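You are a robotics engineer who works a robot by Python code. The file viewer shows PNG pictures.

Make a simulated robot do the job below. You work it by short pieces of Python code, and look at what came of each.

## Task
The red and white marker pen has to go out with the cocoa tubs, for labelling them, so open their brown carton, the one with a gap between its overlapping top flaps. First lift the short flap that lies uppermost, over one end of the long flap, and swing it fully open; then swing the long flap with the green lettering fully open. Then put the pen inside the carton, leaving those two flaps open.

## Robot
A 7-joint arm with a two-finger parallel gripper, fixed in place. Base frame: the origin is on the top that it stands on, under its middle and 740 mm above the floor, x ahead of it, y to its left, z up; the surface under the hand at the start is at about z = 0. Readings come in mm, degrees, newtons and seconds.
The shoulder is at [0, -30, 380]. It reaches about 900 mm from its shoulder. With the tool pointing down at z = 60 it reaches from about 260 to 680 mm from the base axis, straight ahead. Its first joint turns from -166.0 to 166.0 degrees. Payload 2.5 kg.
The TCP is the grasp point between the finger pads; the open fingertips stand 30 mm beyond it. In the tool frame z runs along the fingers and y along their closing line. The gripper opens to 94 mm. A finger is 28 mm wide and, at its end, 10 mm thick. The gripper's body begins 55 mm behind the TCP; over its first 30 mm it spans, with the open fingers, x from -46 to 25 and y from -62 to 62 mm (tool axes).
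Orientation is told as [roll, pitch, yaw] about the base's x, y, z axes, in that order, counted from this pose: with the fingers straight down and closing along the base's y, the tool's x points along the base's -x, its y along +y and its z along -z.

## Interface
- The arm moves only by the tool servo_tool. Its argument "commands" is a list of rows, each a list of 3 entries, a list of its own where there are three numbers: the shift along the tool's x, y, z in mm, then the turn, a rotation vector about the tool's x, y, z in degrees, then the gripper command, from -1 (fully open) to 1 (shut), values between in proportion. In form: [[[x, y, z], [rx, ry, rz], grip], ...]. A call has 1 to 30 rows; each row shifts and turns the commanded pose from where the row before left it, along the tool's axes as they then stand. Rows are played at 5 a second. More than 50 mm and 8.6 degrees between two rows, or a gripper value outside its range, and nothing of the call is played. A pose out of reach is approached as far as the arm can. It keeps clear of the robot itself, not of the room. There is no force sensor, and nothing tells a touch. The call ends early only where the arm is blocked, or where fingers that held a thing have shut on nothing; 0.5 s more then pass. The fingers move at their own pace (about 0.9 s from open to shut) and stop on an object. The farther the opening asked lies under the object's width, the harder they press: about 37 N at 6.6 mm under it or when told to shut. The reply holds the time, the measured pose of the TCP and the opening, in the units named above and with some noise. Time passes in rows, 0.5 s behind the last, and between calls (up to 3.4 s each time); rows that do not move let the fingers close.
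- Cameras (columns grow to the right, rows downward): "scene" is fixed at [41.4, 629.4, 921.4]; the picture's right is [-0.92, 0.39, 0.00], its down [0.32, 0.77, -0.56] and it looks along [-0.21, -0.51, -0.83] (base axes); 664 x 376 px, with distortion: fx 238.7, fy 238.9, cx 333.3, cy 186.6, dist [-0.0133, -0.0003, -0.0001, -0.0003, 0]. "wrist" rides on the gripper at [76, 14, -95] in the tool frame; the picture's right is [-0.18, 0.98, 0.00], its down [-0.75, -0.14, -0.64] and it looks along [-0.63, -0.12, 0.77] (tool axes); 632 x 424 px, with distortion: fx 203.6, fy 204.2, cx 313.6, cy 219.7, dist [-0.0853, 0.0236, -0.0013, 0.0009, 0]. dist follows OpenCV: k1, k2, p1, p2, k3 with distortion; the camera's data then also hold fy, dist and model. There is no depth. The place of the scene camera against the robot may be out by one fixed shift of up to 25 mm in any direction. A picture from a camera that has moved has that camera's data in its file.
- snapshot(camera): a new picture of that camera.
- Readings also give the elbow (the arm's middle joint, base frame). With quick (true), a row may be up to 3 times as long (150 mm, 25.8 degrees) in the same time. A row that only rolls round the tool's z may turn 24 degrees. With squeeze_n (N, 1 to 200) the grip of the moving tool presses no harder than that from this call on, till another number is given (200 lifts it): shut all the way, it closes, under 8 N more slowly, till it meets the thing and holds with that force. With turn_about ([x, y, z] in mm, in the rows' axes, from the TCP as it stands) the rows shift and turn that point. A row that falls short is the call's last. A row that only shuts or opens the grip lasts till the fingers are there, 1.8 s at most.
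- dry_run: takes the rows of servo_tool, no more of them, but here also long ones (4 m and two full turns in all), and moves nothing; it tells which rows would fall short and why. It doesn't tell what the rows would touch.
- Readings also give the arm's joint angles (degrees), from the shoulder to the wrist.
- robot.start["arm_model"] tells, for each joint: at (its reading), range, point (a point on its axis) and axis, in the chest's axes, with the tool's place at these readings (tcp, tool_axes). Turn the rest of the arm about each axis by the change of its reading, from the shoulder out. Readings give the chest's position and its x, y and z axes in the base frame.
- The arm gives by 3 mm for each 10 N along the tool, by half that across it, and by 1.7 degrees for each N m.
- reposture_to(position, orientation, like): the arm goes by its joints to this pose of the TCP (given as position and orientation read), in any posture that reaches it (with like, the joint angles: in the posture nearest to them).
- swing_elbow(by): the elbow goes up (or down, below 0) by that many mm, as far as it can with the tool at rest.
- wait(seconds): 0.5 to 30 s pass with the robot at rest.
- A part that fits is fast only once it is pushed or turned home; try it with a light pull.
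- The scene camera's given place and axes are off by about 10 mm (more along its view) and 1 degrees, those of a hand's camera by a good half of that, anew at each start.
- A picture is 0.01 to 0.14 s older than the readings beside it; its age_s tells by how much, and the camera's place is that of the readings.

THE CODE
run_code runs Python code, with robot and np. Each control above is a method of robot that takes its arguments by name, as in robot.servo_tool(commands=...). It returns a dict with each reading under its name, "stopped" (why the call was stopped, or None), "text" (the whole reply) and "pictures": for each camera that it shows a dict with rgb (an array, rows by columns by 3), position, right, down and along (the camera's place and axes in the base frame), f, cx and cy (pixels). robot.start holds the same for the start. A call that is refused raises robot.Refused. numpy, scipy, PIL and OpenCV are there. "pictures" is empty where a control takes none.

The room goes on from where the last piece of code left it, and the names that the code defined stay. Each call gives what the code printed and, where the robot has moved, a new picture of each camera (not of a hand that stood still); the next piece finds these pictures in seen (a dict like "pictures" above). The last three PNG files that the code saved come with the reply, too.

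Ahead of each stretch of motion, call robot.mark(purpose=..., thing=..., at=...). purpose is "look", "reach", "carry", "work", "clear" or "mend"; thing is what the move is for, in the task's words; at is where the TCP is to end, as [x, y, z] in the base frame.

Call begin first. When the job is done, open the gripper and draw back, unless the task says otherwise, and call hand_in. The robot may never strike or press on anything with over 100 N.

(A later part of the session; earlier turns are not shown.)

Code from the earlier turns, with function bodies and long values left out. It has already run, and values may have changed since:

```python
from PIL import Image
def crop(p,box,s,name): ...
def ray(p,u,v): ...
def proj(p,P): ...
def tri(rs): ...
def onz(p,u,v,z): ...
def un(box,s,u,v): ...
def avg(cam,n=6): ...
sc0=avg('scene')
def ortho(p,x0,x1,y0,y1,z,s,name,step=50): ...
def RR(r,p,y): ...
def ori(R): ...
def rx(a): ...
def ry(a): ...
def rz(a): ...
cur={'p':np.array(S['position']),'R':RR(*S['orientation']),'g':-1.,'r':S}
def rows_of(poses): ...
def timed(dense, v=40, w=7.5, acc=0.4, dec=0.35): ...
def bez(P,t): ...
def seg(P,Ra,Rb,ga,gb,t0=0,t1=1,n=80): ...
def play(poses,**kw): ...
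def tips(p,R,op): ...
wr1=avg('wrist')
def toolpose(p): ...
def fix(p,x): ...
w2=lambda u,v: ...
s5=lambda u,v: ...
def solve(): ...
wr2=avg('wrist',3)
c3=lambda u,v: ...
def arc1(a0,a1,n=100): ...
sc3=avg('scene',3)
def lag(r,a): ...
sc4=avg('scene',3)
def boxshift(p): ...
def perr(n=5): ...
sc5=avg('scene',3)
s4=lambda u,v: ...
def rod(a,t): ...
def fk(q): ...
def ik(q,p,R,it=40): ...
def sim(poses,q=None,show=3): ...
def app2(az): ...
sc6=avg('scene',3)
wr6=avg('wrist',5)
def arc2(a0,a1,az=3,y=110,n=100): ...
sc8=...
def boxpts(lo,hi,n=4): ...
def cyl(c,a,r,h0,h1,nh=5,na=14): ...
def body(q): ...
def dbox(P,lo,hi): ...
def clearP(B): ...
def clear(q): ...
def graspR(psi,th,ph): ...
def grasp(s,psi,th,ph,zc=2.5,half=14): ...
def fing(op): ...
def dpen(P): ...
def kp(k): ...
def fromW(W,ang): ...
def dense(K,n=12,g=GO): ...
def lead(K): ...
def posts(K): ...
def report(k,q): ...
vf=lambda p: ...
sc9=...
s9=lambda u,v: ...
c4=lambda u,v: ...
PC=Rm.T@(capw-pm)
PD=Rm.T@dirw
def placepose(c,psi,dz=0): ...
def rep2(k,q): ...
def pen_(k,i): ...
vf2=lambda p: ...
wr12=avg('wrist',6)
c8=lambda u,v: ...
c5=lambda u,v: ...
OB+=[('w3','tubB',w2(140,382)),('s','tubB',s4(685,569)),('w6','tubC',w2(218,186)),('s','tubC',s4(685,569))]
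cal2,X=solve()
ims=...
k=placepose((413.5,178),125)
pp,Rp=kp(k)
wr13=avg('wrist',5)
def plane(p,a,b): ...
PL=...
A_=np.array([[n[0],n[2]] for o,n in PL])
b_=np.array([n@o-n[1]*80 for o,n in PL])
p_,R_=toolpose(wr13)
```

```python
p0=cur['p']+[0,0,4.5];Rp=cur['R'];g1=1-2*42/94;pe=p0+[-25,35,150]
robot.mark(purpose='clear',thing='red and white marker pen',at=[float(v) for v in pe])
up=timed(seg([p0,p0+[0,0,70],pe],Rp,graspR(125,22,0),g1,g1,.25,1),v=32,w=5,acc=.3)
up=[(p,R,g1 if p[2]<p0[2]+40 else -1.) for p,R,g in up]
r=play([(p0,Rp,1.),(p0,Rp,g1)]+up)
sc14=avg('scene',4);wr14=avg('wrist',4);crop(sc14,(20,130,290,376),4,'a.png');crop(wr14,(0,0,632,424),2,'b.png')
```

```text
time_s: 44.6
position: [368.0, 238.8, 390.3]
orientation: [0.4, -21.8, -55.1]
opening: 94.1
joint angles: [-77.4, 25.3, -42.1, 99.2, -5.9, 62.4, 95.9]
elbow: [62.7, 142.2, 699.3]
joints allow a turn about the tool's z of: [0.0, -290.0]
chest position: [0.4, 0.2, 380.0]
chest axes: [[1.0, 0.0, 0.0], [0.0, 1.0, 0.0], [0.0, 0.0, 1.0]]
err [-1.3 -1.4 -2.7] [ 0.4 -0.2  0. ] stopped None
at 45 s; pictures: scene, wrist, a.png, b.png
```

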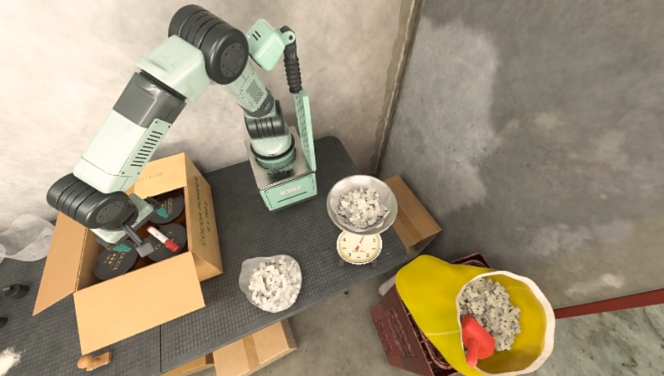

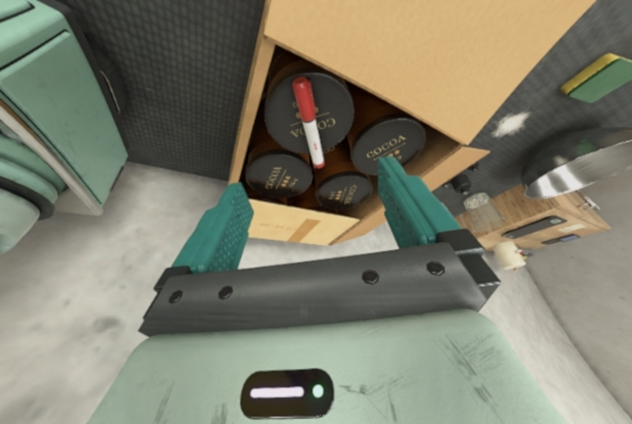

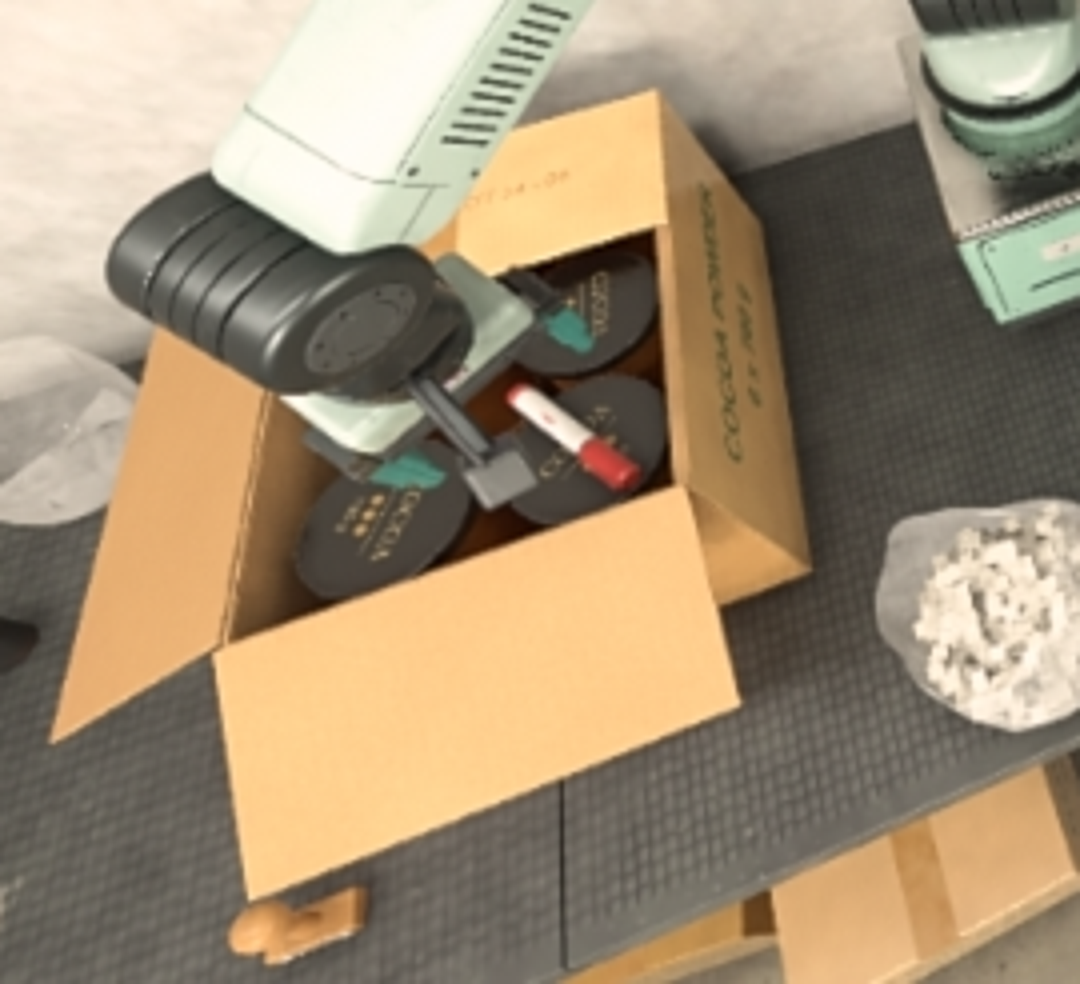

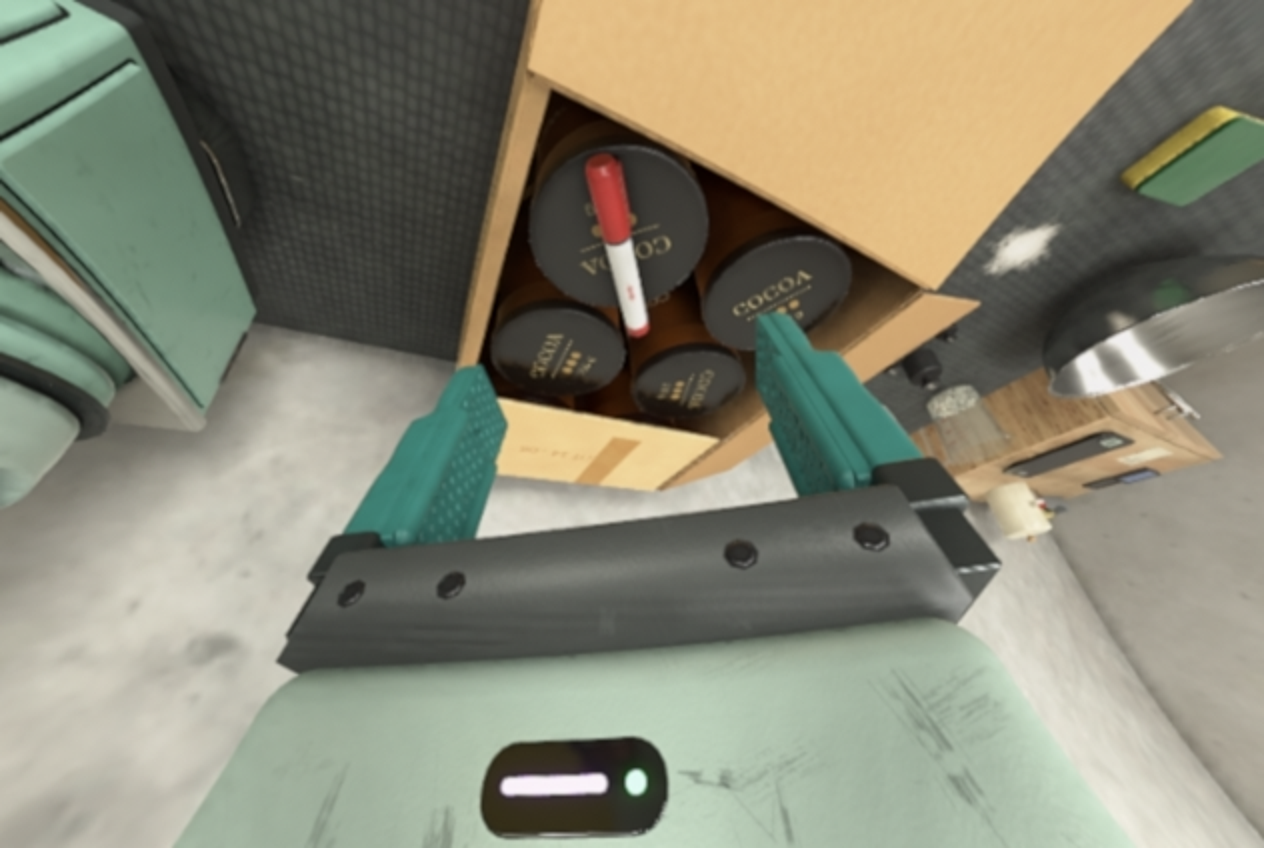

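```python
def red(p):
    a=p['rgb'][60:180,270:340].astype(float);m=(a[...,0]>110)&(a[...,1]<.5*a[...,0])&(a[...,2]<.5*a[...,0]);return np.argwhere(m).mean(0)
robot.wait(seconds=1.5)
wr15=avg('wrist',3);sc15=avg('scene',3);print(red(wr14),red(wr15))
s=fix(sc15,cal2);f4=lambda u,v: un((20,130),4,u,v)
Hc=onz(s,*f4(222,645),230);o,d=ray(s,*f4(51,743));Q_=o+d*(Hc[1]-o[1])/d[1];print('long',180-np.degrees(np.arctan2(Q_[2]-230,Q_[0]-Hc[0])))
Hd=onz(s,*f4(684,486),234);o,d=ray(s,*f4(740,704));Q_=o+d*(Hd[0]-o[0])/d[0];print('short',180-np.degrees(np.arctan2(Q_[2]-234,Q_[1]-Hd[1])),'carton corner',Hd,X['D'])
Image.fromarray(np.vstack([sc0['rgb'],sc15['rgb']])).resize((996,1128)).save('a.png')
```

```text
[41.6 35.1] [41.8 35.1]
long 198.63549695577055
short 200.27267974575054 carton corner [327.9 262.8 234. ] [321.7 260.7 235.6]
at 46 s; pictures: scene, wrist, a.png
```

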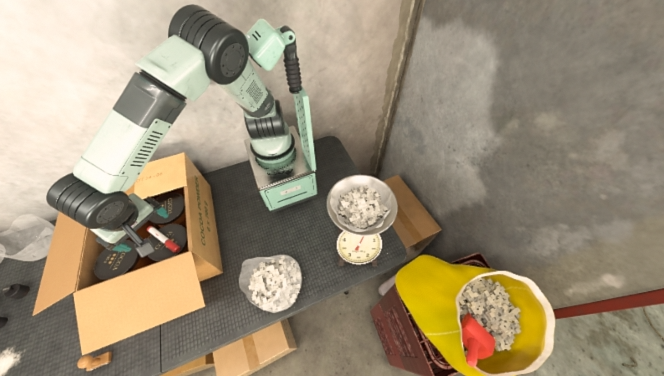

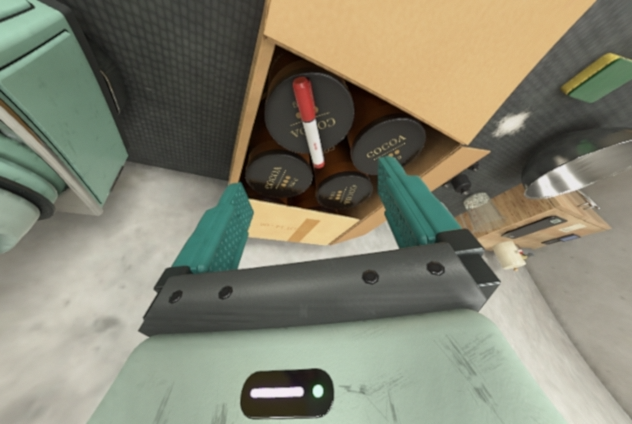

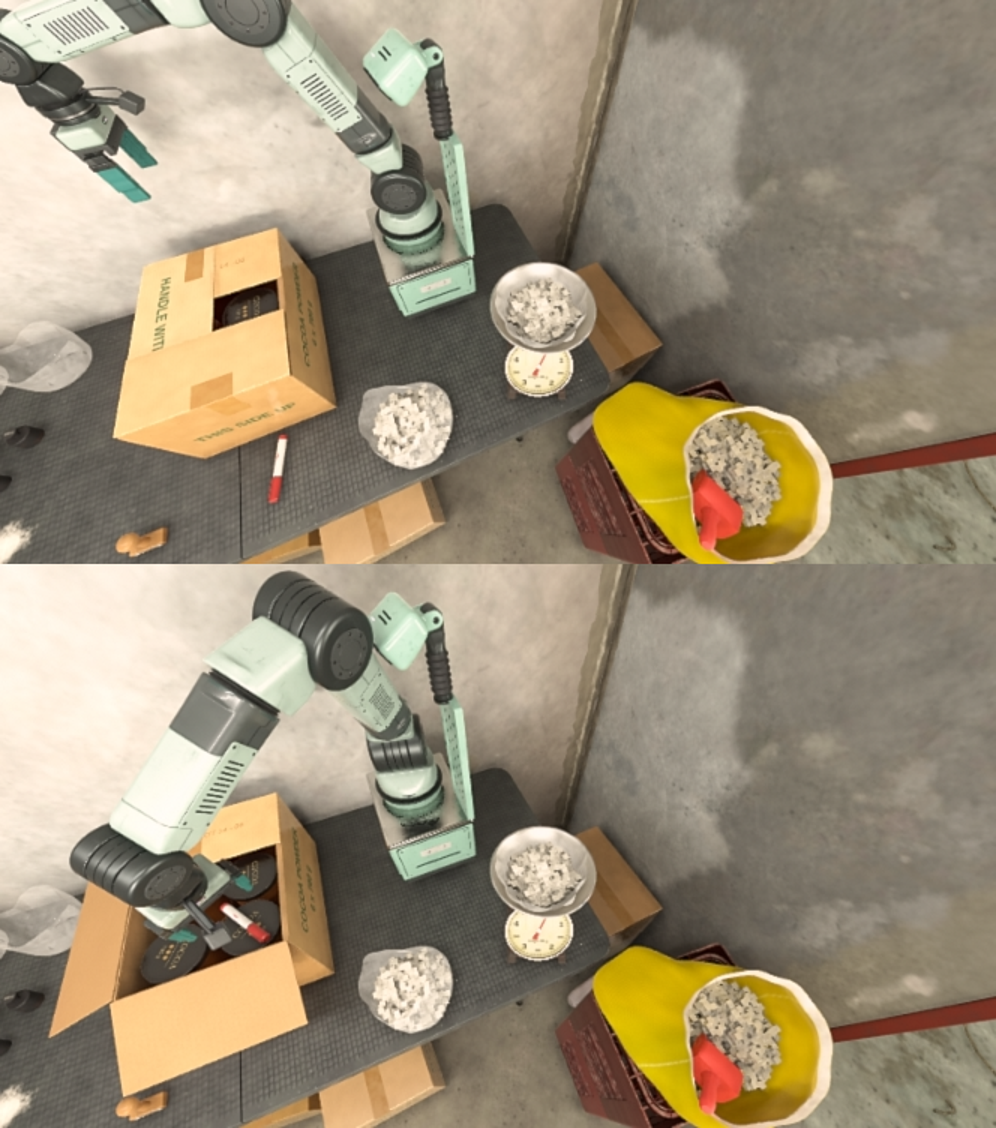

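Request:
hand_in()

```text
Handed in.
```

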